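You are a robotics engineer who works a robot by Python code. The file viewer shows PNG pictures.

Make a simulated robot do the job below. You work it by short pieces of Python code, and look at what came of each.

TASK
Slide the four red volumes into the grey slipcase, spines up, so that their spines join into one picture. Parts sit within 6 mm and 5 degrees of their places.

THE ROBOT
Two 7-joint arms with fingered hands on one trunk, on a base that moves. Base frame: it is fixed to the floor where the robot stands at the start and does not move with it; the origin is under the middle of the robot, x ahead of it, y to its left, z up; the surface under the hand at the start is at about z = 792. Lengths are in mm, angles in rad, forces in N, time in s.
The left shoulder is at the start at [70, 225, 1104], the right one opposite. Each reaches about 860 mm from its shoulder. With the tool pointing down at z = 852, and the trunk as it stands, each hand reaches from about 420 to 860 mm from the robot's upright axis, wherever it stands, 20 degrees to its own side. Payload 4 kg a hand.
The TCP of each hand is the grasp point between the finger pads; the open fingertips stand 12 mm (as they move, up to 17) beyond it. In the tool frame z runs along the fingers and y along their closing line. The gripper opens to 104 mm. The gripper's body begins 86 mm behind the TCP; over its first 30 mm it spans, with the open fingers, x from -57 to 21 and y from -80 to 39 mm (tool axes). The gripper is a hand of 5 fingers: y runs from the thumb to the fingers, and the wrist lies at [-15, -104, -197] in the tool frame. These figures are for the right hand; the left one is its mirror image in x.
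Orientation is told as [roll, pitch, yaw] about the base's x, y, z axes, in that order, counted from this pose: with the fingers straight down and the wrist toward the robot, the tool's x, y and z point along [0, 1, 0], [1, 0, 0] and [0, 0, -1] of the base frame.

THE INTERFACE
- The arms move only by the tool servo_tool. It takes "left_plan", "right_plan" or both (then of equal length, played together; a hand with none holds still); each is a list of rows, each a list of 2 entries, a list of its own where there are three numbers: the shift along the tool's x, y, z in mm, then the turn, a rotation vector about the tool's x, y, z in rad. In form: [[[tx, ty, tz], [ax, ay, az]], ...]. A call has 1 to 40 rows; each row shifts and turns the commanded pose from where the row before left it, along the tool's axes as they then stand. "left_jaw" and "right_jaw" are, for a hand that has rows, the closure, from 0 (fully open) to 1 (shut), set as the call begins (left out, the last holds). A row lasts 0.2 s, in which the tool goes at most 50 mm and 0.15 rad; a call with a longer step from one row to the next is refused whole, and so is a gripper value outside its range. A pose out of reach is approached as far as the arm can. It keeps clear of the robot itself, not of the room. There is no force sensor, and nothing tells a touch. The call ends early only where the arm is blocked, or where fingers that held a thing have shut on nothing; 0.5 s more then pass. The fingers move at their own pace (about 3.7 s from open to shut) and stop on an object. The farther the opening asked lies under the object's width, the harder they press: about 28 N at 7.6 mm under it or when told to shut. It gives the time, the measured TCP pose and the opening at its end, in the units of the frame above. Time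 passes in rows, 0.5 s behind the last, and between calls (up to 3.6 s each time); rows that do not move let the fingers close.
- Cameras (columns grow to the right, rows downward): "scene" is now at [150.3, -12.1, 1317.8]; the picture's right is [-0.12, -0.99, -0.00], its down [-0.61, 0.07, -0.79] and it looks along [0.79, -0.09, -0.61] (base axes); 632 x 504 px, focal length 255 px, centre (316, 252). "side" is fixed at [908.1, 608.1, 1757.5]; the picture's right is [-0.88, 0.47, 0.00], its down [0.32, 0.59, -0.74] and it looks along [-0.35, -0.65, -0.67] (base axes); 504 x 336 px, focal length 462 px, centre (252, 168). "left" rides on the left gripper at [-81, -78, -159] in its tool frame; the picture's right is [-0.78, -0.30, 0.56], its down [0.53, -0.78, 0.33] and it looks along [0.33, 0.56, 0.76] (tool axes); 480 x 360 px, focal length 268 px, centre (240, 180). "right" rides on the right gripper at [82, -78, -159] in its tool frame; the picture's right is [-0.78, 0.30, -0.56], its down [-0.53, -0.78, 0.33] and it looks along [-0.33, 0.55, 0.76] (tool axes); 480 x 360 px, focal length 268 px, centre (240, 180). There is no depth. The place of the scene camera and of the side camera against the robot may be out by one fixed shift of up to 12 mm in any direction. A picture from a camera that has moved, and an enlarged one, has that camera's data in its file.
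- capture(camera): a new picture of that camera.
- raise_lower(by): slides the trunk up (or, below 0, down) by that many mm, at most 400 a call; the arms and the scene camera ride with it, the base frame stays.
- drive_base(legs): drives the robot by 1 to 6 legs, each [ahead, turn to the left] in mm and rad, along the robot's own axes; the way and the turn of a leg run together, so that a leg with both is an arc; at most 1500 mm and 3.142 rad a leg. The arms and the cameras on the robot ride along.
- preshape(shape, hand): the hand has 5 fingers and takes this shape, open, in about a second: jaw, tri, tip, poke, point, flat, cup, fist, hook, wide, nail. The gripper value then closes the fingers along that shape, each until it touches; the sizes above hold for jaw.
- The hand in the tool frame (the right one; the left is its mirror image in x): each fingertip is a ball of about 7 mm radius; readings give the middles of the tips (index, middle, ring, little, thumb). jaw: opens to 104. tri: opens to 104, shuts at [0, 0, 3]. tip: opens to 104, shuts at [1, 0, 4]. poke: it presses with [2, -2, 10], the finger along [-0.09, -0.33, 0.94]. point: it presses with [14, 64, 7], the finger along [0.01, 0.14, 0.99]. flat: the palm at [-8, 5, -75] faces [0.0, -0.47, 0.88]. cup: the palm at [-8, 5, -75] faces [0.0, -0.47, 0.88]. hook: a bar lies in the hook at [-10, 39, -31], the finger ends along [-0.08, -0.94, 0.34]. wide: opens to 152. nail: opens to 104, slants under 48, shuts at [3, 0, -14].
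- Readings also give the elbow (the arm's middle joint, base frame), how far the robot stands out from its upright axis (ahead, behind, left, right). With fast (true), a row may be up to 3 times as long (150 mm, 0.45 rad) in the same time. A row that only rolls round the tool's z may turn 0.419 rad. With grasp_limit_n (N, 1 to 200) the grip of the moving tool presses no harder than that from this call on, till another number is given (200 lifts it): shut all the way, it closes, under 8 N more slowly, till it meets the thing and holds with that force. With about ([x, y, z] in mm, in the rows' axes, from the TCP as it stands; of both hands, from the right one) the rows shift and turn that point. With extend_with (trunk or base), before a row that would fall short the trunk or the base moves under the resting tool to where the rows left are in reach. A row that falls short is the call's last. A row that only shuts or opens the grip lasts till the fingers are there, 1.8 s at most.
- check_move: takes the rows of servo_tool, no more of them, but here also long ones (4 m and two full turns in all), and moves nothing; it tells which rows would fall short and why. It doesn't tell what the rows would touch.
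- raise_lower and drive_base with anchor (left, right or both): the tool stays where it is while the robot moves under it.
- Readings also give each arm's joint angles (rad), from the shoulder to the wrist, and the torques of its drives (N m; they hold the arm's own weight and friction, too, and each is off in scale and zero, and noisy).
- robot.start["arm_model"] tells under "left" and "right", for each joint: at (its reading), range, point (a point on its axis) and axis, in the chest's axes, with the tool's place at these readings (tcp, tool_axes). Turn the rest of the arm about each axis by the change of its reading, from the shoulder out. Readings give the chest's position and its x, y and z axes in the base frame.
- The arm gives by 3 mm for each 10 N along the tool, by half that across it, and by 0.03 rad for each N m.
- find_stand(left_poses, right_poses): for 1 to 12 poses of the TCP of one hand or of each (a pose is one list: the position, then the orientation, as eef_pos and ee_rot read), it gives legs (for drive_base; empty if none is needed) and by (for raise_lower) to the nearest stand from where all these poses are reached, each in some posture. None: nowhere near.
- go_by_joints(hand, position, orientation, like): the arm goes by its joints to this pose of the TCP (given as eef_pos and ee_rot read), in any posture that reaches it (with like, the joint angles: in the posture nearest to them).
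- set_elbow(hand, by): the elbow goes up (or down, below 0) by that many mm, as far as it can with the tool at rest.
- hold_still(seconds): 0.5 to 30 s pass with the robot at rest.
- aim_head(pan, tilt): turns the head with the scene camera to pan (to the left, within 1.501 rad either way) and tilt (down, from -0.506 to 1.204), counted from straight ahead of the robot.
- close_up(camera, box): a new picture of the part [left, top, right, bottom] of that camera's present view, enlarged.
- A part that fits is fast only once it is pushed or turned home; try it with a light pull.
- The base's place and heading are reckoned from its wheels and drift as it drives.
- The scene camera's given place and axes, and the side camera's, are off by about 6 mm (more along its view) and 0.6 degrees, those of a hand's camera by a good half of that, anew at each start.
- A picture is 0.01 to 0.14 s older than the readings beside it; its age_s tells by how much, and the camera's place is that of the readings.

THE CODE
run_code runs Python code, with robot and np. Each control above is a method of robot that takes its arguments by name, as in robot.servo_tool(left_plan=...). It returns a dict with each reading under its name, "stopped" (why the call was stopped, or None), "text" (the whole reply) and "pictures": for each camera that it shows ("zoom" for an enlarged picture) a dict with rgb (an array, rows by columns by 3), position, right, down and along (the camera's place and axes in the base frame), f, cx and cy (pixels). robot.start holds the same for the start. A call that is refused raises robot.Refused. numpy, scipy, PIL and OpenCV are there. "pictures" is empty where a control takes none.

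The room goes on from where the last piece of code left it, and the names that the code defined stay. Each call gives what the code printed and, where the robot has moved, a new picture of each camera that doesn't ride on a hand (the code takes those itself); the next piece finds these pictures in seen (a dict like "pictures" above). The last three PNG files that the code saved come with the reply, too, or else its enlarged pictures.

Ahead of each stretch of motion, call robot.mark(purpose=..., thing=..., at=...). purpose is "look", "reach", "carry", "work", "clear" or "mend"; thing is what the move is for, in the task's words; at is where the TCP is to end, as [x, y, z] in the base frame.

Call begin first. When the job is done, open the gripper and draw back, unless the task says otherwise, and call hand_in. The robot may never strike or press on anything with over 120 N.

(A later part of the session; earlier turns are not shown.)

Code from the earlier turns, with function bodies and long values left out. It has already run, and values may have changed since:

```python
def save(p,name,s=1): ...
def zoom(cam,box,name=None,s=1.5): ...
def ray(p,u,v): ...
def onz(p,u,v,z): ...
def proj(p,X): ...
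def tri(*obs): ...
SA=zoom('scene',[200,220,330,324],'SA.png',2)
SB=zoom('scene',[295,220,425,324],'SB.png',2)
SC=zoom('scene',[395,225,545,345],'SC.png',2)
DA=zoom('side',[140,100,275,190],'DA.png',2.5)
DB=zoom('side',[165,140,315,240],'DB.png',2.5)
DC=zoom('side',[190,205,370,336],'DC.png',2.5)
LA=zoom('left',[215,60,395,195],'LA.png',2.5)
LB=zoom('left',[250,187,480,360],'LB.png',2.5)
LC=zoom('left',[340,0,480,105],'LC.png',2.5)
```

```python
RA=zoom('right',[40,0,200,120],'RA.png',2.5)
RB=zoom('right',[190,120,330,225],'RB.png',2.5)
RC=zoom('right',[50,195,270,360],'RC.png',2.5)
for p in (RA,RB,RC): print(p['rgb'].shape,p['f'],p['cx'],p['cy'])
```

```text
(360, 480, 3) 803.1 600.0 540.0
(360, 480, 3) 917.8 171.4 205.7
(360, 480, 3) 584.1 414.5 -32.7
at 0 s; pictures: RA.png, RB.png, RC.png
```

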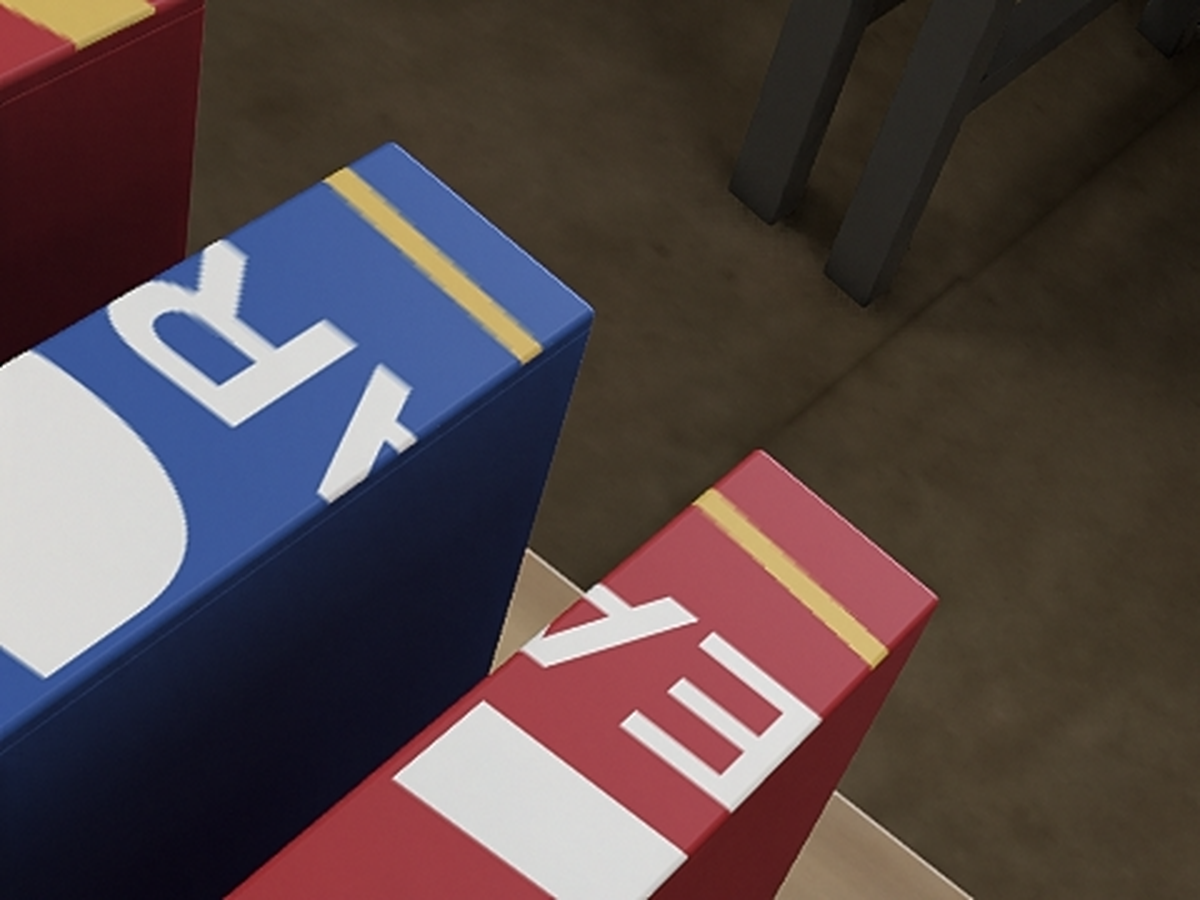

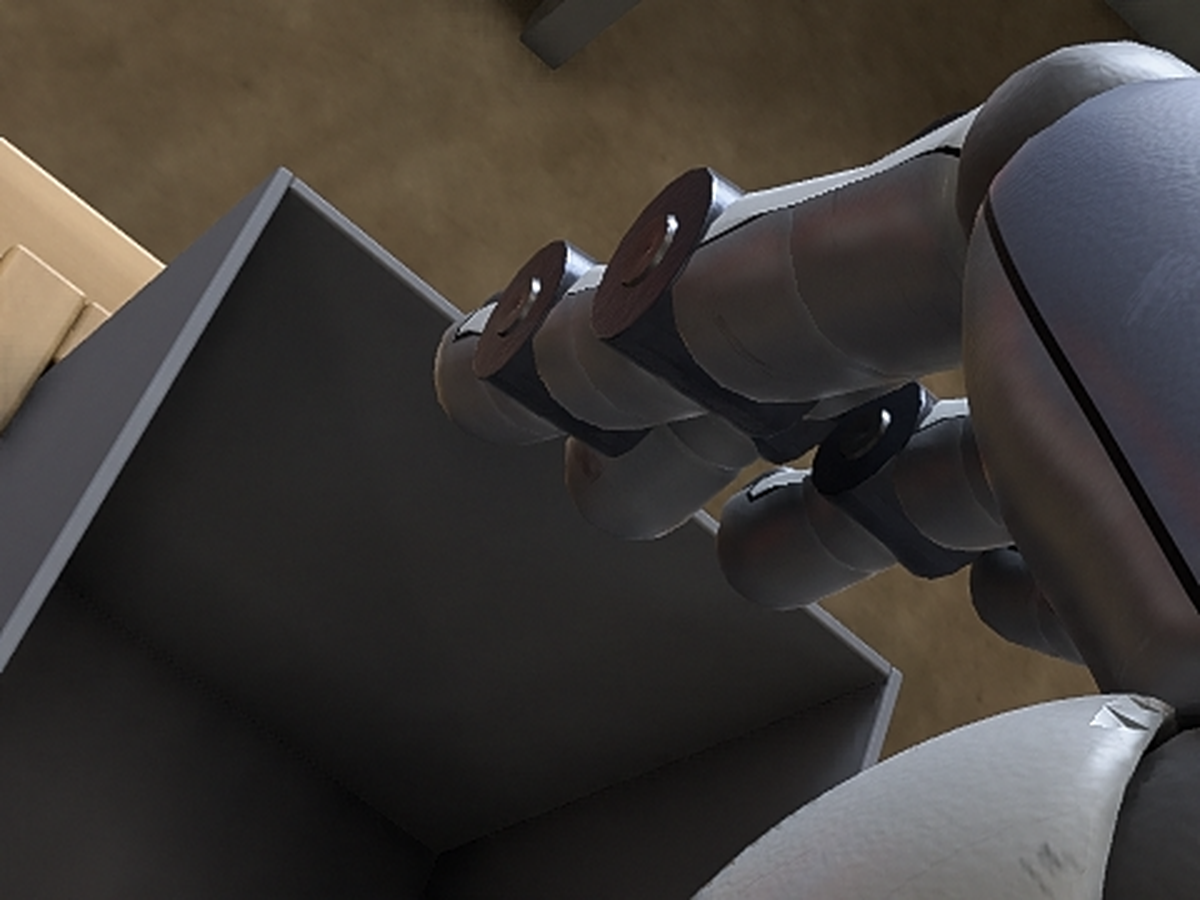

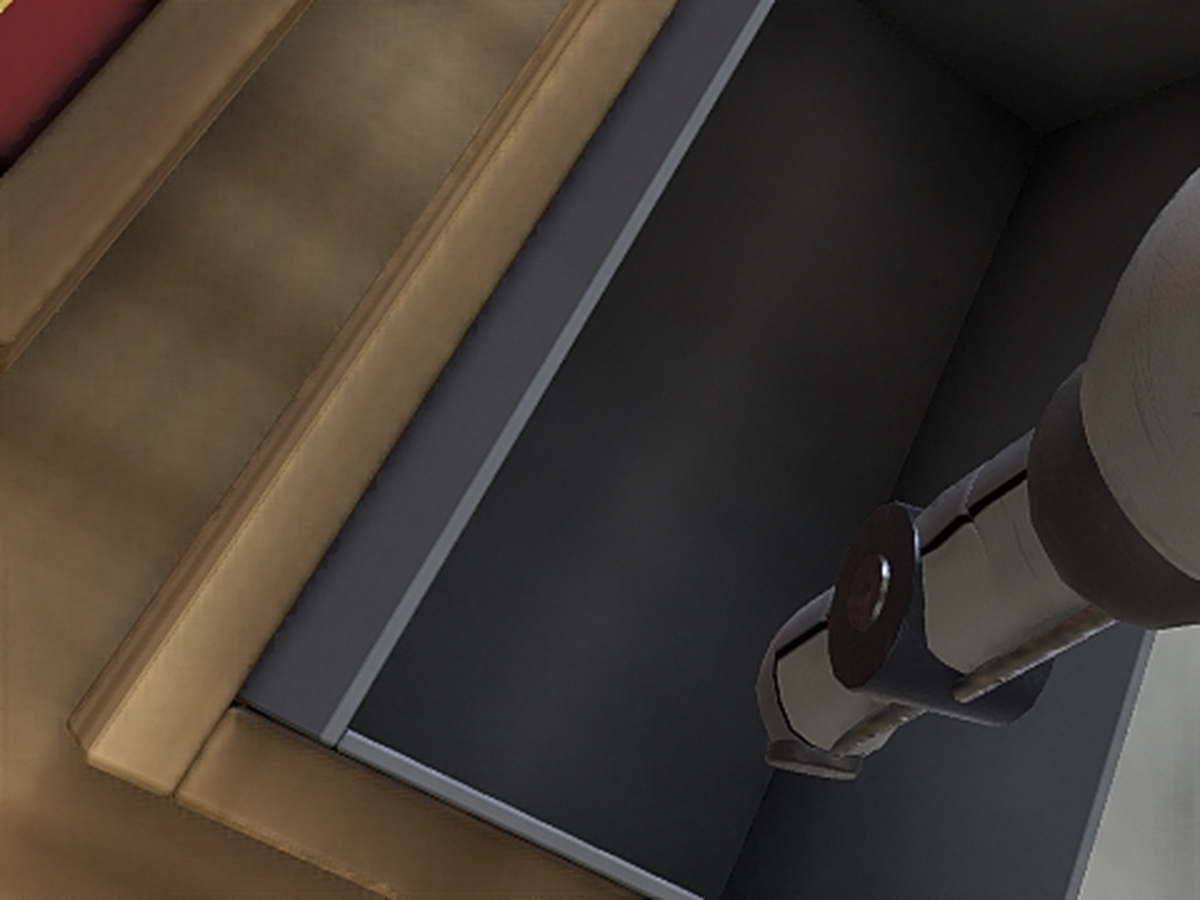

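```python
from scipy.spatial.transform import Rotation as Rot
from scipy.optimize import least_squares
OBS=[]
def add(cam,p,s,d):
    for k,(u,v) in d.items(): OBS.append((cam,p,k,u/s,v/s))
add('scene',SA,2,dict(b1NL=(95,840),b1NR=(287,836),b1FR=(496,108),b2NL=(443,828),b2NR=(633,824),b2FL=(608,104),b2FR=(739,102),b3NL=(788,819),b3NR=(976,814),b3FL=(849,99),b3FR=(981,97),b4NL=(1129,810),b4FL=(1090,95),b4FR=(1221,92)))
add('scene',SB,2,dict(b4NR=(393,803),b5NL=(546,797),b5NR=(729,792),b5FL=(408,90),b5FR=(538,87),b6NL=(879,788),b6NR=(1062,783),b6FL=(645,85),b6FR=(773,82)))
add('scene',SC,2,dict(cFL=(140,75),cFR=(596,66),cNL=(523,708),cNR=(1161,685),iFRb=(445,410)))
add('side',DA,2.5,dict(cFR=(114,286),cNR=(847,94),cNL=(1024,341),cFL=(245,560),b6FR=(353,722),b6FL=(392,802),b6NR=(1152,486),b6NL=(1200,553)))
add('side',DB,2.5,dict(b5FR=(171,448),b5FL=(210,525),b4FR=(240,592),b4FL=(282,675),b3FR=(314,748),b3NR=(1102,483),b3NL=(1154,560),b2NR=(1207,630)))
add('side',DC,2.5,dict(b3FL=(167,223),b2FR=(193,283),b2FL=(230,355),b2NL=(858,129),b1FR=(261,424),b1FL=(301,503),b1NR=(901,185),b1NL=(950,256),b1FLb=(318,773),b1NLb=(903,535)))
add('left',LA,2.5,dict(b1FR=(162,617),b2FL=(267,548),b2FR=(397,464),b3FL=(517,387),b3FR=(663,294),b4FL=(800,206),b4FR=(967,99)))
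add('left',LB,2.5,dict(b1NL=(97,797),b1NR=(240,756),b2NL=(373,716),b2NR=(543,664),b3NL=(702,615),b3NR=(912,553),b4NL=(1103,495)))
add('left',LC,2.5,dict(b5FL=(373,514),b5FR=(621,352),b6FL=(854,203),b6FR=(1145,16)))
add('right',RA,2.5,dict(b5FL=(392,141),b5FR=(595,311),b6FL=(760,449),b6FR=(939,600)))
add('right',RB,2.5,dict(cFL=(283,166),cFR=(902,674),iFRb=(437,853)))
add('right',RC,2.5,dict(cNL=(322,742)))
names=sorted(set(o[2] for o in OBS))
for n in names:
    ob=[(o[1],o[3],o[4]) for o in OBS if o[2]==n]
    if len(ob)>1: print(n,*tri(*ob),[o[0] for o in OBS if o[2]==n])
def corr(p,c):
    A=np.stack([p['right'],p['down'],p['along']],1)
    U,_,Vt=np.linalg.svd(A);A=U@Vt
    q=dict(p);q['position']=p['position']+A@c[:3]
    B=A@Rot.from_rotvec(c[3:]).as_matrix()
    q['right'],q['down'],q['along']=B.T
    return q
```

```text
b1FR [699.551  86.049 970.055] [2.5, 1.9, 2.8] ['scene', 'side', 'left']
b1NL [466.476 136.175 968.821] [3.1, 1.0, 2.8] ['scene', 'side', 'left']
b1NR [463.649 102.745 968.854] [2.3, 0.9, 2.2] ['scene', 'side', 'left']
b2FL [697.009  57.504 970.822] [2.4, 1.9, 2.7] ['scene', 'side', 'left']
b2FR [695.164  24.568 970.139] [2.2, 1.9, 2.3] ['scene', 'side', 'left']
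b2NL [462.098  74.749 968.848] [2.3, 0.7, 2.0] ['scene', 'side', 'left']
b2NR [459.338  41.46  968.745] [1.3, 0.8, 1.7] ['scene', 'side', 'left']
b3FL [692.551  -3.443 970.314] [2.4, 2.6, 2.4] ['scene', 'side', 'left']
b3FR [690.349 -36.678 969.99 ] [2.3, 2.2, 1.6] ['scene', 'side', 'left']
b3NL [457.636  13.223 968.769] [1.5, 0.7, 1.3] ['scene', 'side', 'left']
b3NR [454.723 -20.099 968.401] [0.5, 1.0, 1.4] ['scene', 'side', 'left']
b4FL [687.75  -64.714 970.1  ] [2.4, 2.6, 1.6] ['scene', 'side', 'left']
b4FR [685.707 -97.986 969.776] [2.7, 2.3, 1.1] ['scene', 'side', 'left']
b4NL [453.934 -48.147 966.113] [0.2, 0.2] ['scene', 'left']
b5FL [ 683.82  -127.98   966.814] [4.6, 2.6, 0.9, 4.2] ['scene', 'side', 'left', 'right']
b5FR [ 681.737 -161.449  966.63 ] [4.6, 2.3, 1.6, 4.0] ['scene', 'side', 'left', 'right']
b6FL [ 679.487 -189.747  966.5  ] [4.6, 2.7, 1.6, 4.1] ['scene', 'side', 'left', 'right']
b6FR [ 677.071 -223.063  966.451] [4.7, 2.3, 2.1, 4.0] ['scene', 'side', 'left', 'right']
b6NL [ 442.975 -171.95   968.096] [0.1, 0.1] ['scene', 'side']
b6NR [ 440.132 -205.587  967.363] [1.0, 1.0] ['scene', 'side']
cFL [ 672.476 -324.462  945.821] [4.0, 3.0, 2.9] ['scene', 'side', 'right']
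cFR [ 662.179 -467.539  945.142] [4.2, 3.6, 1.9] ['scene', 'side', 'right']
cNL [ 426.894 -308.271  944.21 ] [1.5, 1.4, 1.7] ['scene', 'side', 'right']
cNR [ 417.096 -451.294  944.38 ] [1.9, 1.9] ['scene', 'side']
iFRb [ 652.344 -458.493  814.068] [0.8, 0.8] ['scene', 'right']
at 0 s; pictures: none, as the robot has not moved
```

```python
cams=['scene','side','left','right']
def pt(n,g):
    # g: L,T,zt,zb, 6*(x,y,yaw), case x,y,yaw,Lc,Wc,zc,zf
    L,T,zt,zb=g[:4]
    if n[0]=='b':
        i=int(n[1])-1;x,y,a=g[4+3*i:7+3*i]
        u=L/2*(1 if n[2]=='F' else -1);v=T/2*(1 if n[3]=='L' else -1);z=zb if n[-1]=='b' else zt
    else:
        x,y,a,Lc,Wc,zc,zf=g[22:29]
        w=3 if n[0]=='i' else 0
        u=(Lc/2-w)*(1 if n[1]=='F' else -1);v=(Wc/2-w)*(1 if n[2]=='L' else -1);z=zf if n[-1]=='b' else zc
    return np.array([x+u*np.cos(a)-v*np.sin(a),y+u*np.sin(a)+v*np.cos(a),z])
g0=np.array([236,33,968,802]+sum([[582-4.4*i,111-61.6*i,-.07] for i in range(6)],[])+[545,-388,-.07,246,143,945,805.])
def res(x):
    g=x[:29];C=x[29:53].reshape(4,6);r=[]
    for cam,p,n,u,v in OBS:
        q=corr(p,C[cams.index(cam)])
        r+=list((proj(q,pt(n,g))-[u,v])/0.7)
    for i,c in enumerate(cams):
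        sp,sr=(7,0.008) if i<2 else (2.5,0.005)
        r+=list(C[i,:3]/sp)+list(C[i,3:]/sr)
    return np.array(r)
s=least_squares(res,np.r_[g0,np.zeros(24)],x_scale='jac')
G=s.x[:29];CC=dict(zip(cams,s.x[29:].reshape(4,6)))
sd=np.sqrt(np.diag(np.linalg.inv(s.jac.T@s.jac)))
print('rms',np.sqrt(np.mean(s.fun**2)),np.abs(s.fun).max())
print(G[:4],sd[:4]);print(G[4:22].reshape(6,3),sd[4:7]);print(G[22:],sd[22:29]);print(CC)
print(np.degrees(G[6:22:3]),np.degrees(G[24]))
```

```text
rms 0.6055946016623354 1.868047117509499
[238.17   33.418 964.058 795.68 ] [1.486 0.222 2.57  3.548]
[[ 581.591  107.861   -0.072]
 [ 577.257   46.292   -0.073]
 [ 572.742  -15.28    -0.072]
 [ 568.176  -76.721   -0.073]
 [ 563.769 -138.229   -0.073]
 [ 559.199 -199.698   -0.074]] [1.989 2.135 0.003]
[ 544.987 -388.466   -0.073  246.981  143.278  942.273  799.842] [2.035 2.588 0.003 1.57  0.968 2.695 3.524]
{'scene': array([ 3.402,  3.337,  8.348, -0.005,  0.   , -0.003]), 'side': array([ 0.079, -6.603, -6.439, -0.006, -0.001,  0.006]), 'left': array([ 1.631,  0.976, -1.901, -0.002,  0.005, -0.003]), 'right': array([-1.128, -2.211,  0.67 , -0.003,  0.001,  0.002])}
[-4.122 -4.166 -4.136 -4.201 -4.192 -4.244] -4.180740282008382
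at 0 s; pictures: none, as the robot has not moved
```

```python
R00=np.array([[0,1,0],[1,0,0],[0,0,-1.]]).T
def RR(rpy): return Rot.from_euler('xyz',rpy).as_matrix()@R00
def rpy(R): return Rot.from_matrix(R@R00.T).as_euler('xyz')
AM=robot.start['arm_model']
def fk(q,side='right'):
    m=AM[side];R=np.eye(3);t=np.zeros(3);P=[]
    for i in range(7):
        a=np.array(m['axis'][i]);a/=np.linalg.norm(a);p=np.array(m['point'][i])
        P.append(R@p+t)
        Ri=Rot.from_rotvec(a*(q[i]-m['at'][i])).as_matrix()
        t=t+R@(p-Ri@p);R=R@Ri
    return R@np.array(m['tcp'])+t,R@np.array(m['tool_axes']).T,np.array(P)
def ik(p,R,q0,side='right',chest=np.array([0,-.5,1104.]),w=0.5):
    lo,hi=np.array(AM[side]['range']).T
    def f(q):
        pp,Rq,_=fk(q,side)
        return np.r_[pp+chest-p,300*Rot.from_matrix(Rq@R.T).as_rotvec(),w*((q-(lo+hi)/2)/((hi-lo)/2))**3]
    s=least_squares(f,np.clip(q0,lo+1e-3,hi-1e-3),bounds=(lo,hi),max_nfev=80)
    return s.x,np.linalg.norm(s.fun[:6]),np.minimum(s.x-lo,hi-s.x).min(),fk(s.x,side)[2][3]+chest
TH=-0.073
q0=np.array(robot.start['right_joint angles'])
for dz in (0,150,300):
    print('trunk',dz)
    for nm,p,y in [('b3',[573,-15,955],90),('b3up',[573,-15,1145],90),('b1',[582,108,955],90),('b1up',[582,108,1145],90),('b6',[559,-200,955],90),('b6up',[559,-200,1145],90),('s1up',[549,-336,1125],-90),('s1',[549,-336,955],-90),('s4up',[541,-440,1145],90),('s4',[541,-440,965],90)]:
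        q,e,mg,el=ik(np.array(p),RR([0,0,np.radians(y)+TH]),q0,chest=np.array([0,-.5,1104+dz]))
        print(nm,q,round(e,1),round(mg,2),el.round())
```

```text
trunk 0
b3 [-1.152  2.566  1.117  1.599  2.383 -0.768 -0.815] 49.7 0.0 [ 335. -390. 1213.]
b3up [-1.138  2.566  1.571  1.416  2.261 -1.201 -0.608] 59.3 0.0 [ 331. -388. 1225.]
b1 [-1.152  2.566  1.174  1.759  2.232 -0.573 -0.595] 138.7 0.0 [ 335. -390. 1214.]
b1up [-1.152  2.566  1.555  1.605  2.197 -0.92  -0.461] 140.7 0.0 [ 333. -388. 1221.]
b6 [-1.095  2.365  0.967  1.453  2.545 -1.051 -1.184] 0.0 0.06 [ 294. -445. 1207.]
b6up [-0.951  2.456  1.246  1.166  2.522 -1.484 -0.992] 0.0 0.11 [ 291. -420. 1254.]
s1up [-0.768  2.566  0.943  1.377  1.687 -1.977  2.119] 0.0 0.0 [ 277. -391. 1302.]
s1 [-0.944  2.535  0.768  1.602  1.646 -1.664  2.395] 0.0 0.03 [ 304. -402. 1256.]
s4up [-0.955  2.335  1.096  0.605  2.505 -1.948 -1.51 ] 0.0 0.06 [ 272. -451. 1236.]
s4 [-1.04   2.151  0.792  1.018  2.628 -1.501 -1.668] 0.0 0.11 [ 243. -494. 1190.]
trunk 150
b3 [-1.152  2.566  0.782  1.749  2.581 -0.403 -1.108] 99.2 0.0 [ 335. -393. 1357.]
b3up [-1.152  2.566  1.217  1.557  2.349 -0.873 -0.76 ] 45.1 0.0 [ 335. -389. 1365.]
b1 [-1.152  2.566  0.896  1.862  2.312 -0.305 -0.774] 184.8 0.0 [ 336. -392. 1359.]
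b1up [-1.152  2.566  1.254  1.727  2.223 -0.651 -0.562] 133.5 0.0 [ 335. -389. 1365.]
b6 [-1.152  2.506  0.58   1.51   2.862 -0.68  -1.546] 20.3 0.0 [ 325. -412. 1350.]
b6up [-1.05   2.366  1.015  1.425  2.539 -1.134 -1.135] 0.0 0.1 [ 290. -444. 1368.]
s1up [-0.91   2.536  0.776  1.591  1.664 -1.693  2.366] 0.0 0.03 [ 299. -402. 1414.]
s1 [-1.152  2.566  0.622  1.636  1.536 -1.368  2.577] 18.0 0.0 [ 335. -395. 1354.]
s4up [-1.006  2.16   0.826  0.99   2.61  -1.563 -1.629] 0.0 0.15 [ 242. -491. 1347.]
s4 [-1.152  2.195  0.478  1.138  2.862 -1.148 -1.93 ] 19.7 0.0 [ 260. -488. 1319.]
trunk 300
b3 [-1.152  2.566  0.568  1.856  2.862 -0.188 -1.477] 190.1 0.0 [ 335. -396. 1504.]
b3up [-1.152  2.566  0.863  1.713  2.511 -0.489 -1.011] 81.2 0.0 [ 336. -392. 1508.]
b1 [-1.152  2.566  0.679  1.928  2.649 -0.128 -1.202] 265.8 0.0 [ 335. -395. 1505.]
b1up [-1.152  2.566  0.965  1.838  2.279 -0.37  -0.715] 168.6 0.0 [ 335. -391. 1510.]
b6 [-1.152  2.566  0.399  1.711  2.862 -0.326 -1.576] 121.6 0.0 [ 334. -399. 1502.]
b6up [-1.152  2.488  0.651  1.445  2.842 -0.798 -1.511] 0.0 0.0 [ 322. -416. 1499.]
s1up [-1.152  2.566  0.668  1.615  1.543 -1.432  2.553] 8.3 0.0 [ 335. -395. 1505.]
s1 [-1.152  2.566  0.337  1.75   1.444 -0.956  2.725] 111.8 0.0 [ 334. -400. 1501.]
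s4up [-1.152  2.21   0.515  1.067  2.862 -1.243 -1.909] 6.6 0.0 [ 264. -484. 1472.]
s4 [-1.152  2.155  0.307  1.416  2.862 -0.733 -2.02 ] 104.9 0.0 [ 248. -497. 1463.]
at 0 s; pictures: none, as the robot has not moved
```

```python
import time
def Kx(a): return np.array([[0,-a[2],a[1]],[a[2],0,-a[0]],[-a[1],a[0],0]])
MOD={}
for sd_ in ('left','right'):
    m=AM[sd_];ax=np.array(m['axis']);ax/=np.linalg.norm(ax,axis=1)[:,None]
    MOD[sd_]=dict(ax=ax,p=np.array(m['point']),K=[Kx(a) for a in ax],K2=[Kx(a)@Kx(a) for a in ax],at=np.array(m['at']),tcp=np.array(m['tcp']),T=np.array(m['tool_axes']).T)
def fk(q,side='right'):
    m=MOD[side];R=np.eye(3);t=np.zeros(3);P=[];d=q-m['at'];s=np.sin(d);c=np.cos(d)
    for i in range(7):
        p=m['p'][i];P.append(R@p+t)
        Ri=np.eye(3)+s[i]*m['K'][i]+(1-c[i])*m['K2'][i]
        t=t+R@(p-Ri@p);R=R@Ri
    return R@m['tcp']+t,R@m['T'],np.array(P)
rng=np.random.default_rng(0)
def allik(p,R,side='right',dz=0,n=12,ch=(0,-.5)):
    lo,hi=np.array(AM[side]['range']).T;out=[]
    for k in range(n):
        q,e,mg,el=ik(np.array(p,float),R,lo+(hi-lo)*(0.15+0.7*rng.random(7)),side,chest=np.array([ch[0],ch[1],1104+dz]),w=3)
        if e<1.5 and not any(np.abs(q-o[0]).max()<0.5 for o in out): out.append((q,mg,el))
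    return sorted(out,key=lambda o:-o[1])
t0=time.time()
for dz in (0,200):
    print('trunk',dz)
    for nm,p,y in [('b3',[573,-15,955],90),('b3up',[573,-15,1145],90),('b1',[582,108,955],90),('b1up',[582,108,1145],90),('b6',[559,-200,955],90),('b6up',[559,-200,1145],90),('mid',[555,-270,1145],0),('s1up',[549,-336,1125],-90),('s1',[549,-336,955],-90),('s4up',[541,-440,1145],90),('s4',[541,-440,965],90)]:
        for q,mg,el in allik(p,RR([0,0,np.radians(y)+TH]),dz=dz,n=8): print(nm,q,round(mg,2),el.round())
print(time.time()-t0)
```

```text
trunk 0
b3 [ 1.744  0.448 -1.699  1.357 -1.001  1.035  2.425] 0.58 [ 372. -350. 1154.]
b3up [ 1.844  0.3   -1.238  1.056  2.    -1.532 -0.597] 0.48 [ 377. -305. 1197.]
b1 [ 1.732  0.106 -1.698  1.081 -1.006  1.007  2.494] 0.51 [ 396. -241. 1155.]
b1 [ 1.51   0.088 -1.286  1.081  1.714 -1.229 -0.556] 0.49 [ 400. -235. 1090.]
b1up [ 2.022 -0.043 -1.631  0.696 -0.796  1.365  2.441] 0.36 [ 366. -191. 1246.]
b6 [ 1.67   0.859 -1.576  1.453 -0.994  1.255  2.175] 0.75 [ 299. -462. 1127.]
b6 [ 1.436  0.831 -1.212  1.453  1.948 -1.405 -0.887] 0.6 [ 305. -456. 1079.]
b6 [-0.976  2.44   0.749  1.453 -0.399  0.991  1.83 ] 0.13 [ 294. -428. 1238.]
b6 [ 2.211 -0.289  2.487  1.453  1.304  1.5    0.832] 0.08 [ 336. -143. 1282.]
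b6up [ 2.081  0.704 -1.688  1.166 -0.757  1.542  2.22 ] 0.46 [ 302. -424. 1231.]
b6up [ 1.884  0.694 -1.321  1.166  2.154 -1.666 -0.818] 0.34 [ 321. -422. 1191.]
b6up [ 2.432 -0.242  2.412  1.166  1.196  1.799  1.174] 0.15 [ 292. -159. 1340.]
b6up [-0.821  2.506  0.985  1.167 -0.43   1.423  2.043] 0.06 [ 279. -408. 1284.]
mid [ 2.163  0.935 -1.615  1.705 -1.645  1.52  -2.308] 0.49 [ 246. -479. 1222.]
mid [ 2.121  0.935 -1.558  1.706  1.476 -1.547  0.832] 0.46 [ 250. -479. 1215.]
s1up [ 2.393  0.564 -2.235  1.377  1.711 -1.955  2.116] 0.05 [ 274. -388. 1306.]
s1up [ 1.44  -0.36   0.523  1.376 -1.653 -2.007  0.569] 0.0 [ 382. -118. 1081.]
s1up [-0.767  2.566  0.942  1.377  1.688 -1.976  2.119] 0.0 [ 276. -392. 1302.]
s1up [-0.767  2.566  0.941  1.377 -1.454  1.975 -1.023] 0.0 [ 276. -392. 1302.]
s1up [ 2.539 -0.401  2.546  1.377 -0.003  1.236 -1.795] 0.0 [ 258. -107. 1349.]
s1 [ 0.965 -0.322  0.37   1.602  1.784  1.97  -2.398] 0.04 [ 340. -128.  940.]
s1 [ 0.962 -0.316  0.362  1.602 -1.35  -1.977  0.746] 0.03 [ 340. -130.  939.]
s4up [-0.835  2.405  0.644  0.609 -0.308  1.892  1.52 ] 0.12 [ 268. -438. 1262.]
s4up [-0.954  2.333  1.095  0.608  2.505 -1.946 -1.509] 0.06 [ 272. -452. 1236.]
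s4up [ 2.12   0.825 -1.834  0.607 -0.782  1.981  1.674] 0.03 [ 276. -455. 1224.]
s4up [ 2.072  0.832 -1.687  0.607  2.26  -2.007 -1.44 ] 0.0 [ 279. -456. 1216.]
s4 [ 1.73   1.077 -1.64   1.018 -0.896  1.644  1.641] 0.36 [ 242. -507. 1130.]
s4 [-0.907  2.264  0.425  1.018 -0.245  1.446  1.336] 0.24 [ 252. -474. 1224.]
s4 [2.027 0.2   2.19  1.018 1.19  1.797 0.677] 0.21 [ 362. -307. 1235.]
s4 [-1.04   2.151  0.791  1.018  2.628 -1.501 -1.668] 0.11 [ 243. -494. 1190.]
trunk 200
b3 [ 1.059  0.366 -1.179  1.248  1.517 -1.115 -0.82 ] 0.77 [ 348. -326. 1157.]
b3 [ 1.237  0.406 -1.494  1.247 -1.377  0.935  2.306] 0.7 [ 364. -337. 1204.]
b3up [ 1.441  0.423 -1.24   1.362  1.757 -1.278 -0.61 ] 0.73 [ 377. -344. 1271.]
b3up [ 1.721  0.45  -1.694  1.361 -1.019  1.025  2.424] 0.58 [ 373. -351. 1348.]
b1 [ 1.261  0.06  -1.52   0.95  -1.4    0.91   2.364] 0.46 [ 385. -225. 1204.]
b1 [ 1.147  0.041 -1.279  0.951  1.506 -1.033 -0.769] 0.44 [ 374. -220. 1174.]
b1up [ 1.49   0.09  -1.288  1.086  1.701 -1.219 -0.56 ] 0.49 [ 400. -236. 1283.]
b6 [ 1.174  0.797 -1.408  1.347 -1.218  1.06   1.983] 0.95 [ 297. -448. 1213.]
b6 [ 0.966  0.743 -1.053  1.347  1.703 -1.224 -1.113] 0.78 [ 285. -436. 1167.]
b6 [ 1.752 -0.293  2.422  1.347  1.602  1.359  0.613] 0.11 [ 387. -143. 1347.]
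b6up [ 1.645  0.861 -1.568  1.457 -1.007  1.243  2.169] 0.76 [ 299. -463. 1321.]
b6up [-0.99   2.442  0.739  1.457 -0.394  0.972  1.815] 0.12 [ 296. -428. 1435.]
b6up [ 2.193 -0.29   2.488  1.457  1.316  1.488  0.817] 0.08 [ 339. -143. 1478.]
mid [ 1.697  1.081 -1.604  1.978 -2.033  1.266 -2.098] 0.54 [ 241. -507. 1325.]
mid [ 1.526  1.075 -1.394  1.978  1.068 -1.342  1.003] 0.53 [ 244. -506. 1300.]
mid [-0.767  2.261  0.658  1.978  1.287 -0.852  1.229] 0.3 [ 234. -472. 1451.]
mid [-0.75   2.276  0.631  1.978 -1.848  0.833 -1.907] 0.29 [ 234. -469. 1456.]
s1up [ 2.006  0.698 -2.156  1.612 -1.662  1.771 -0.711] 0.24 [ 314. -425. 1405.]
s1up [ 0.888 -0.302  0.341  1.612 -1.291 -1.964  0.8  ] 0.04 [ 328. -134. 1119.]
s1up [-0.992  2.541  0.744  1.612 -1.517  1.611 -0.708] 0.02 [ 312. -401. 1445.]
s1 [ 1.557  0.68  -2.031  1.5   -1.936  1.627 -0.598] 0.38 [ 338. -419. 1292.]
s1 [ 1.44   0.715 -1.847  1.5    1.098 -1.721  2.502] 0.29 [ 329. -427. 1265.]
s1 [ 0.555 -0.165  0.206  1.5   -0.94  -1.84   1.192] 0.17 [ 258. -175. 1037.]
s4up [ 1.676  1.085 -1.616  1.03  -0.907  1.613  1.624] 0.39 [ 241. -508. 1321.]
s4up [1.988 0.197 2.186 1.03  1.219 1.779 0.65 ] 0.23 [ 367. -306. 1423.]
s4up [-0.936  2.264  0.407  1.03  -0.227  1.409  1.305] 0.22 [ 256. -474. 1418.]
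s4 [ 1.212  1.006 -1.431  0.908 -0.962  1.394  1.394] 0.61 [ 252. -494. 1239.]
s4 [ 1.007  0.964 -1.003  0.908  1.919 -1.508 -1.688] 0.5 [ 246. -487. 1205.]
s4 [1.545 0.202 2.111 0.908 1.59  1.69  0.542] 0.32 [ 389. -309. 1286.]
6.240755796432495
at 0 s; pictures: none, as the robot has not moved
```

```python
poses=[('b3',[573,-15,955],90),('b3up',[573,-15,1145],90),('b1',[582,108,955],90),('b1up',[582,108,1145],90),('b6',[559,-200,955],90),('b6up',[559,-200,1145],90),('mid',[555,-270,1145],0),('m2',[555,-300,1145],-45),('s1up',[549,-336,1145],-90),('s2up',[547,-371,1145],-90),('s1',[549,-336,955],-90),('s4up',[541,-440,1145],90),('s4',[541,-440,965],90)]
for dz in (150,200,250,300):
    o=[]
    for nm,p,y in poses:
        q,e,mg,el=ik(np.array(p),RR([0,0,np.radians(y)+TH]),np.array([1.4,.7,-1.4,1.4,1.4,-1.3,0.9-np.radians(y)]),chest=np.array([0,-.5,1104+dz]),w=3)
        o.append(f"{nm}:{mg:.2f}{'!' if e>1 else ''}")
    print(dz,*o)
ch=np.array([0,-.5,1104+230])
qa,e,mg,el=ik(np.array([573,-15,1030]),RR([0,0,np.pi/2+TH]),np.array([1.1,.4,-1.2,1.3,1.5,-1.1,-.8]),chest=ch,w=3)
print(qa,e,mg)
for t in np.linspace(0,1,11):
    p,R,P=fk(q0+(qa-q0)*t);print((p+ch).round(),rpy(R),(P[3]+ch).round())
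def rows_to(p0,R0,way):
    rows=[];p=np.array(p0,float);R=R0
    for pn,Rn in way:
        rows.append([[float(v) for v in R.T@(np.array(pn)-p)],[float(v) for v in Rot.from_matrix(R.T@Rn).as_rotvec()]]);p=np.array(pn,float);R=Rn
    return rows
st=robot.start
print(robot.check_move(left_plan=rows_to(st['left_eef_pos'],RR(st['left_ee_rot']),[([450,320,1020],RR([0,0,0]))]))['text'])
```

```text
150 b3:0.80 b3up:0.68 b1:0.47 b1up:0.48 b6:0.75 b6up:0.56 mid:0.57 m2:0.33 s1up:0.16 s2up:0.15 s1:0.27 s4up:0.25 s4:0.47
200 b3:0.77 b3up:0.73 b1:0.44 b1up:0.49 b6:0.78 b6up:0.61 mid:0.53 m2:0.36 s1up:0.19 s2up:0.18 s1:0.29 s4up:0.33 s4:0.50
250 b3:0.72 b3up:0.78 b1:0.39 b1up:0.49 b6:0.81 b6up:0.67 mid:0.53 m2:0.38 s1up:0.22 s2up:0.22 s1:0.31 s4up:0.39 s4:0.52
300 b3:0.66 b3up:0.82 b1:0.31 b1up:0.49 b6:0.84 b6up:0.71 mid:0.55 m2:0.41 s1up:0.25 s2up:0.25 s1:0.33 s4up:0.44 s4:0.53
[ 1.145  0.395 -1.201  1.31   1.565 -1.15  -0.749] 0.005240539752349167 0.796655490768533
[ 511. -334. 1290.] [-0.001  0.001  0.001] [ 131. -488. 1526.]
[ 506. -404. 1278.] [ 0.057 -0.02  -0.053] [ 101. -521. 1479.]
[ 499. -450. 1243.] [ 0.125 -0.015 -0.064] [  85. -543. 1424.]
[ 497. -466. 1193.] [ 0.198  0.001 -0.022] [  84. -554. 1365.]
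[ 505. -452. 1138.] [0.266 0.013 0.075] [  99. -554. 1307.]
[ 521. -409. 1088.] [0.319 0.01  0.224] [ 129. -541. 1256.]
[ 541. -344. 1049.] [ 0.344 -0.013  0.419] [ 171. -517. 1216.]
[ 559. -263. 1026.] [ 0.326 -0.047  0.652] [ 219. -484. 1191.]
[ 571. -177. 1018.] [ 0.258 -0.073  0.917] [ 270. -441. 1183.]
[ 576.  -92. 1020.] [ 0.143 -0.066  1.204] [ 317. -391. 1190.]
[ 573.  -15. 1030.] [-0.    -0.     1.498] [ 357. -335. 1212.]
every row is in reach
left fingertips at the last pose, as now bent (base frame): [[508.0, 314.0, 1018.0], [509.0, 331.0, 1017.0], [510.0, 348.0, 1021.0], [507.0, 363.0, 1040.0], [391.0, 320.0, 1019.0]]
at 0 s; pictures: scene, side
```

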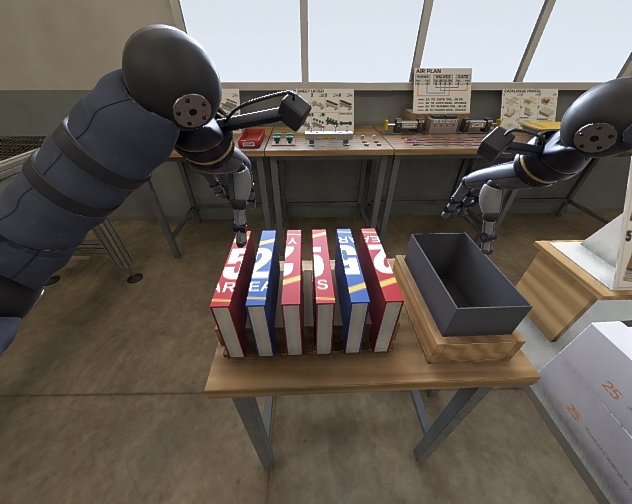

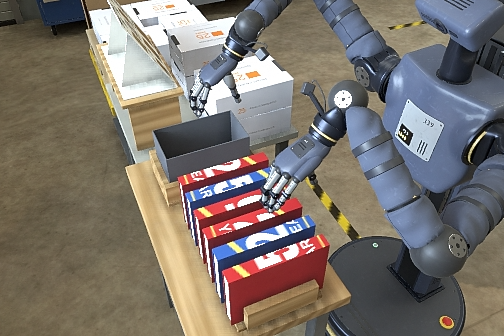

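```python
SD=zoom('scene',[260,285,365,369],'SD.png',2)
SE=zoom('scene',[435,275,540,359],'SE.png',2)
RD=zoom('right',[80,295,160,355],'RD.png',2.5)
```

```text
at 0 s; pictures: SD.png, SE.png, RD.png
```

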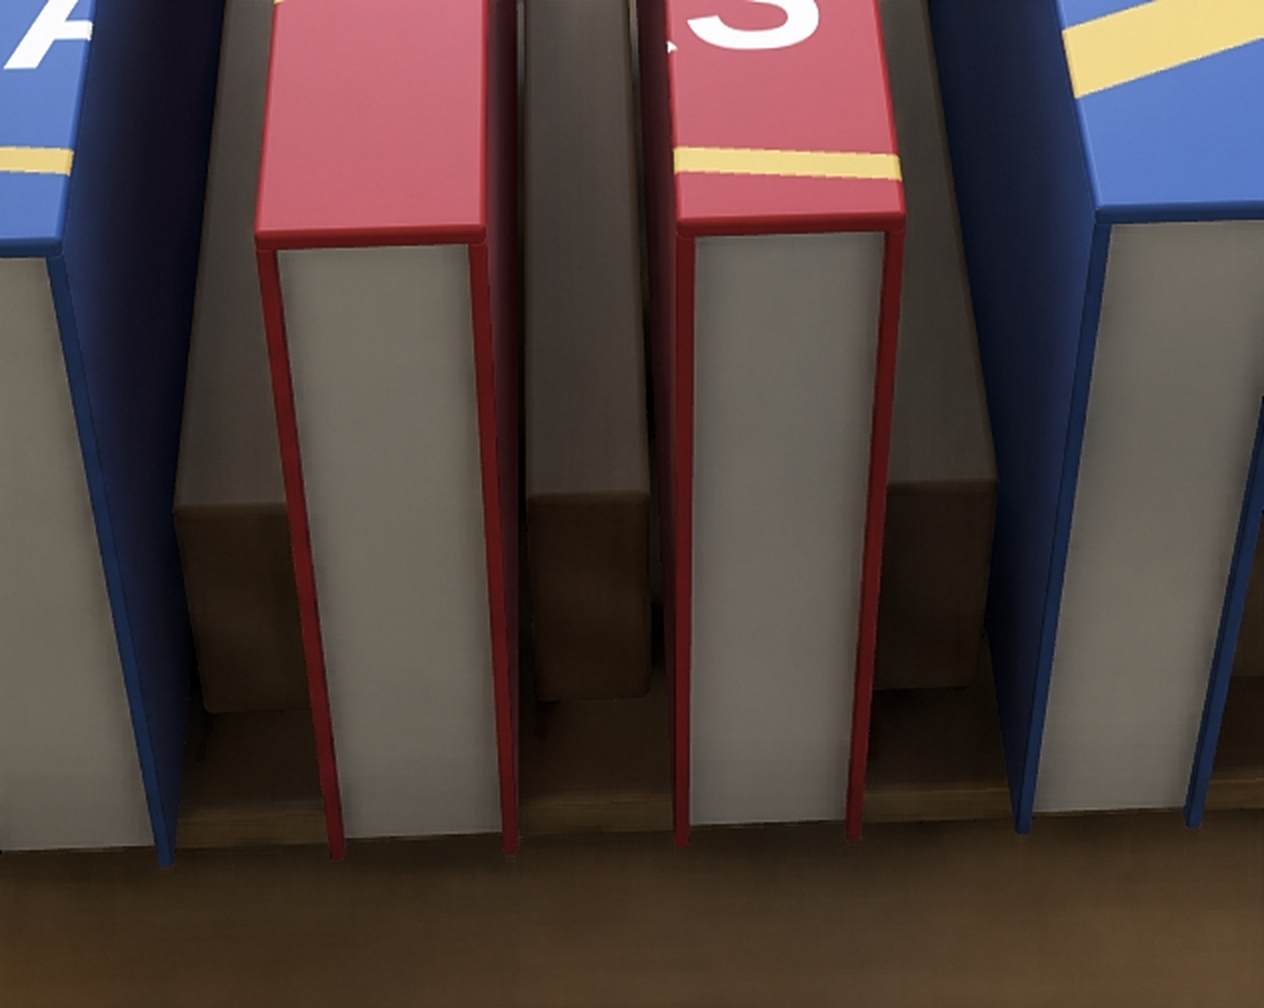

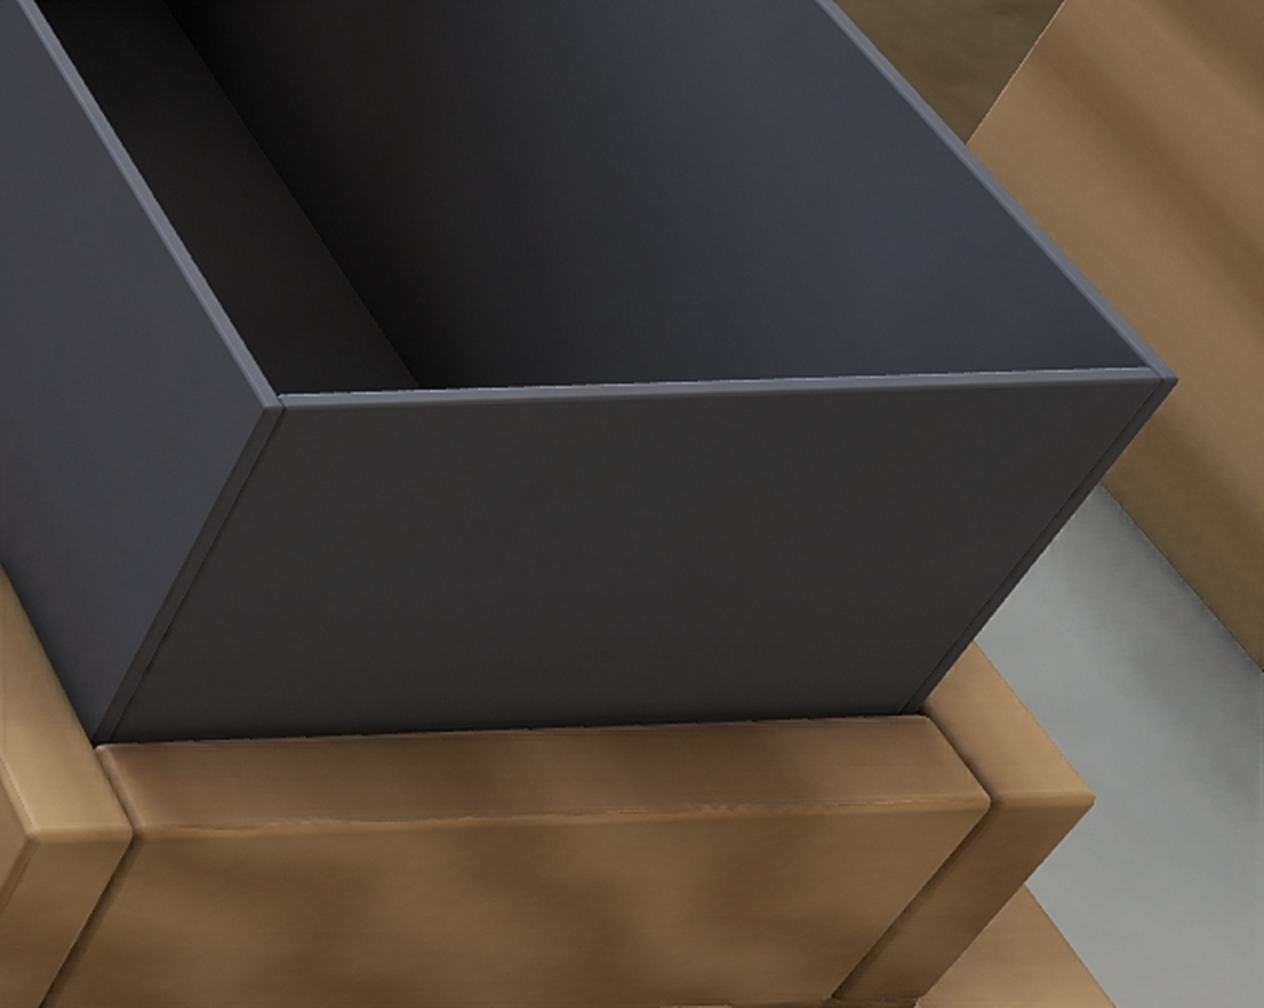

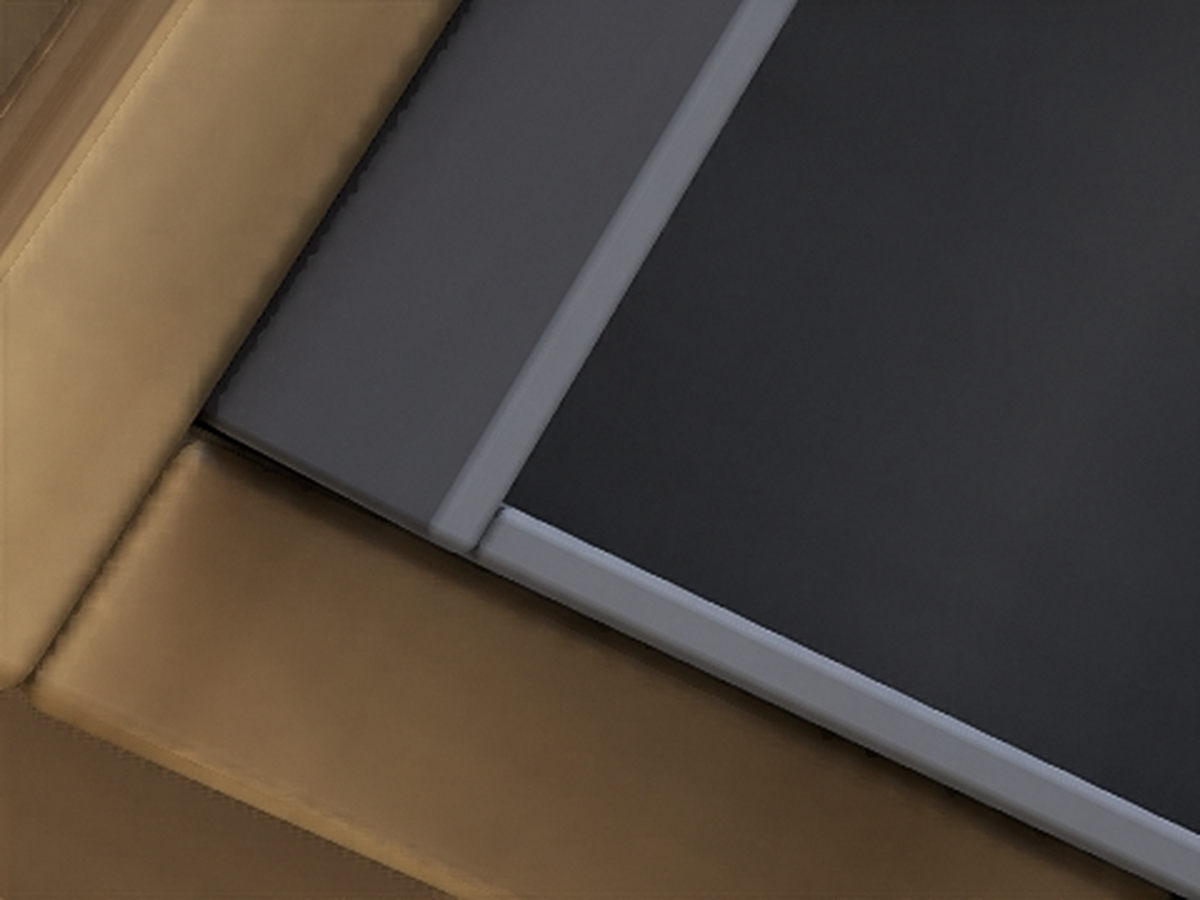

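```python
add('scene',SD,2,dict(b3NLb=(331,860),b3NRb=(517,854),b4NLb=(675,848),b4NRb=(861,841),b5NLb=(1014,835),b5NRb=(1200,828)))
def ease(n):
    t=np.arange(1,n+1)/n; return (1-np.cos(np.pi*t))/2
def line(p0,R0,p1,R1,n):
    p0=np.array(p0,float);p1=np.array(p1,float);rv=Rot.from_matrix(R1@R0.T).as_rotvec()
    return [(p0+(p1-p0)*s,Rot.from_rotvec(rv*s).as_matrix()@R0) for s in ease(n)]
def show(r,keys=('stopped','time_s','right_eef_pos','right_ee_rot','right_grip_width','right_fingertips','right_joint angles','right_joint torques','chest position','robot x, y, heading')):
    for k in keys: print(k,r.get(k))
robot.mark(purpose='clear',thing='left hand out of the way of the red volumes',at=[430,340,1000])
rows=rows_to(st['left_eef_pos'],RR(st['left_ee_rot']),line(st['left_eef_pos'],RR(st['left_ee_rot']),[430,340,1000],RR([0,0,0]),11))
c=robot.check_move(left_plan=rows);print(c['text'][:200])
if c['text'].startswith('every'):
    r=robot.servo_tool(left_plan=rows,right_plan=[[[0,0,0],[0,0,0]]]*len(rows),right_jaw=1-43/104)
    show(r);print(r['left_eef_pos'],r['left_elbow'])
    robot.mark(purpose='reach',thing='red volume with the Y (first of the picture)',at=[573,-15,1005])
    r=robot.raise_lower(by=230)
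    print(r['text'])
```

```text
every row is in reach
left fingertips at the last pose, as now bent (base frame): [[488.0, 334.0, 998.0], [489.0, 351.0, 997.0], [490.0, 368.0, 1001.0], [487.0, 383.0, 1020.0], [371.0, 340.0, 999.0]]
stopped None
time_s 2.6
right_eef_pos [511.1, -333.9, 1059.9]
right_ee_rot [0.003, 0.002, 0.003]
right_grip_width 42.7
right_fingertips [[5.7, 28.3, 3.9], [-11.8, 29.7, 4.6], [-27.5, 29.6, -0.6], [-41.7, 31.2, -12.0], [-0.2, -28.7, 3.5]]
right_joint angles [-0.216, 2.203, 0.346, 1.958, 1.775, -0.873, 0.691]
right_joint torques [12.3, 8.99, 5.14, -4.81, -0.37, 0.43, -0.03]
chest position [0.6, -0.2, 1103.6]
robot x, y, heading [0.1, -0.9, -0.003]
[431.1, 339.7, 1000.3] [106.4, 554.3, 1108.8]
time_s: 5.8
left_eef_pos: [429.0, 340.4, 1230.2]
left_ee_rot: [0.002, 0.0, 0.001]
left_grip_width: 103.8
left_shape: jaw
left_fingertips: [[-6.4, 58.0, 2.9], [11.0, 58.8, 3.8], [27.7, 60.2, 0.1], [42.2, 58.2, -19.3], [-1.0, -58.5, 2.3]]
left_joint angles: [1.379, 1.524, -1.021, 2.29, 1.353, -1.381, 0.775]
left_joint torques: [8.41, 2.35, 8.8, -0.73, -0.78, 0.43, -0.1]
left_elbow: [103.3, 556.9, 1337.4]
right_eef_pos: [510.8, -332.4, 1289.2]
right_ee_rot: [0.003, 0.0, 0.003]
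right_grip_width: 42.7
right_shape: jaw
right_fingertips: [[5.7, 28.3, 3.9], [-11.8, 29.7, 4.6], [-27.5, 29.6, -0.6], [-41.7, 31.2, -12.0], [-0.2, -28.7, 3.5]]
right_joint angles: [-0.22, 2.201, 0.342, 1.963, 1.766, -0.867, 0.698]
right_joint torques: [11.57, 8.87, 5.18, -4.75, -0.31, 0.34, -0.02]
right_elbow: [133.6, -488.9, 1527.1]
trunk travel left (down, up): [-829.0, 111.0]
robot x, y, heading: [0.1, -0.9, -0.003]
stands out: [575.0, 270.0, 623.0, 568.0]
chest position: [-0.4, -0.9, 1334.9]
chest axes: [[1.0, 0.0, 0.0002], [0.0, 1.0, 0.0001], [-0.0002, -0.0001, 1.0]]
head pan, tilt: [-0.115, 0.654]
at 6 s; pictures: scene, side
```

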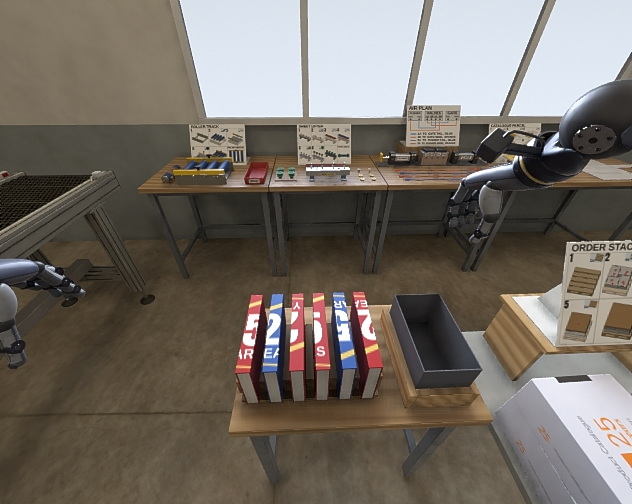

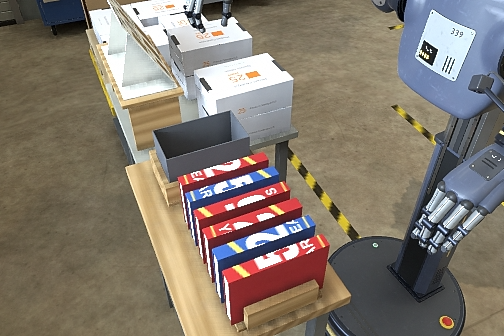

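```python
S2A=zoom('scene',[230,285,390,412],'S2A.png',2)
S2B=zoom('scene',[375,287,510,395],'S2B.png',2)
P=zoom('scene',[530,235,632,355],'P.png',1)
R1=robot.capture(camera='right')['pictures']['right']
R1A=zoom('right',[90,135,290,285]);R1B=zoom('right',[20,210,220,360])
```

```text
at 6 s; pictures: S2A.png, S2B.png, P.png
```

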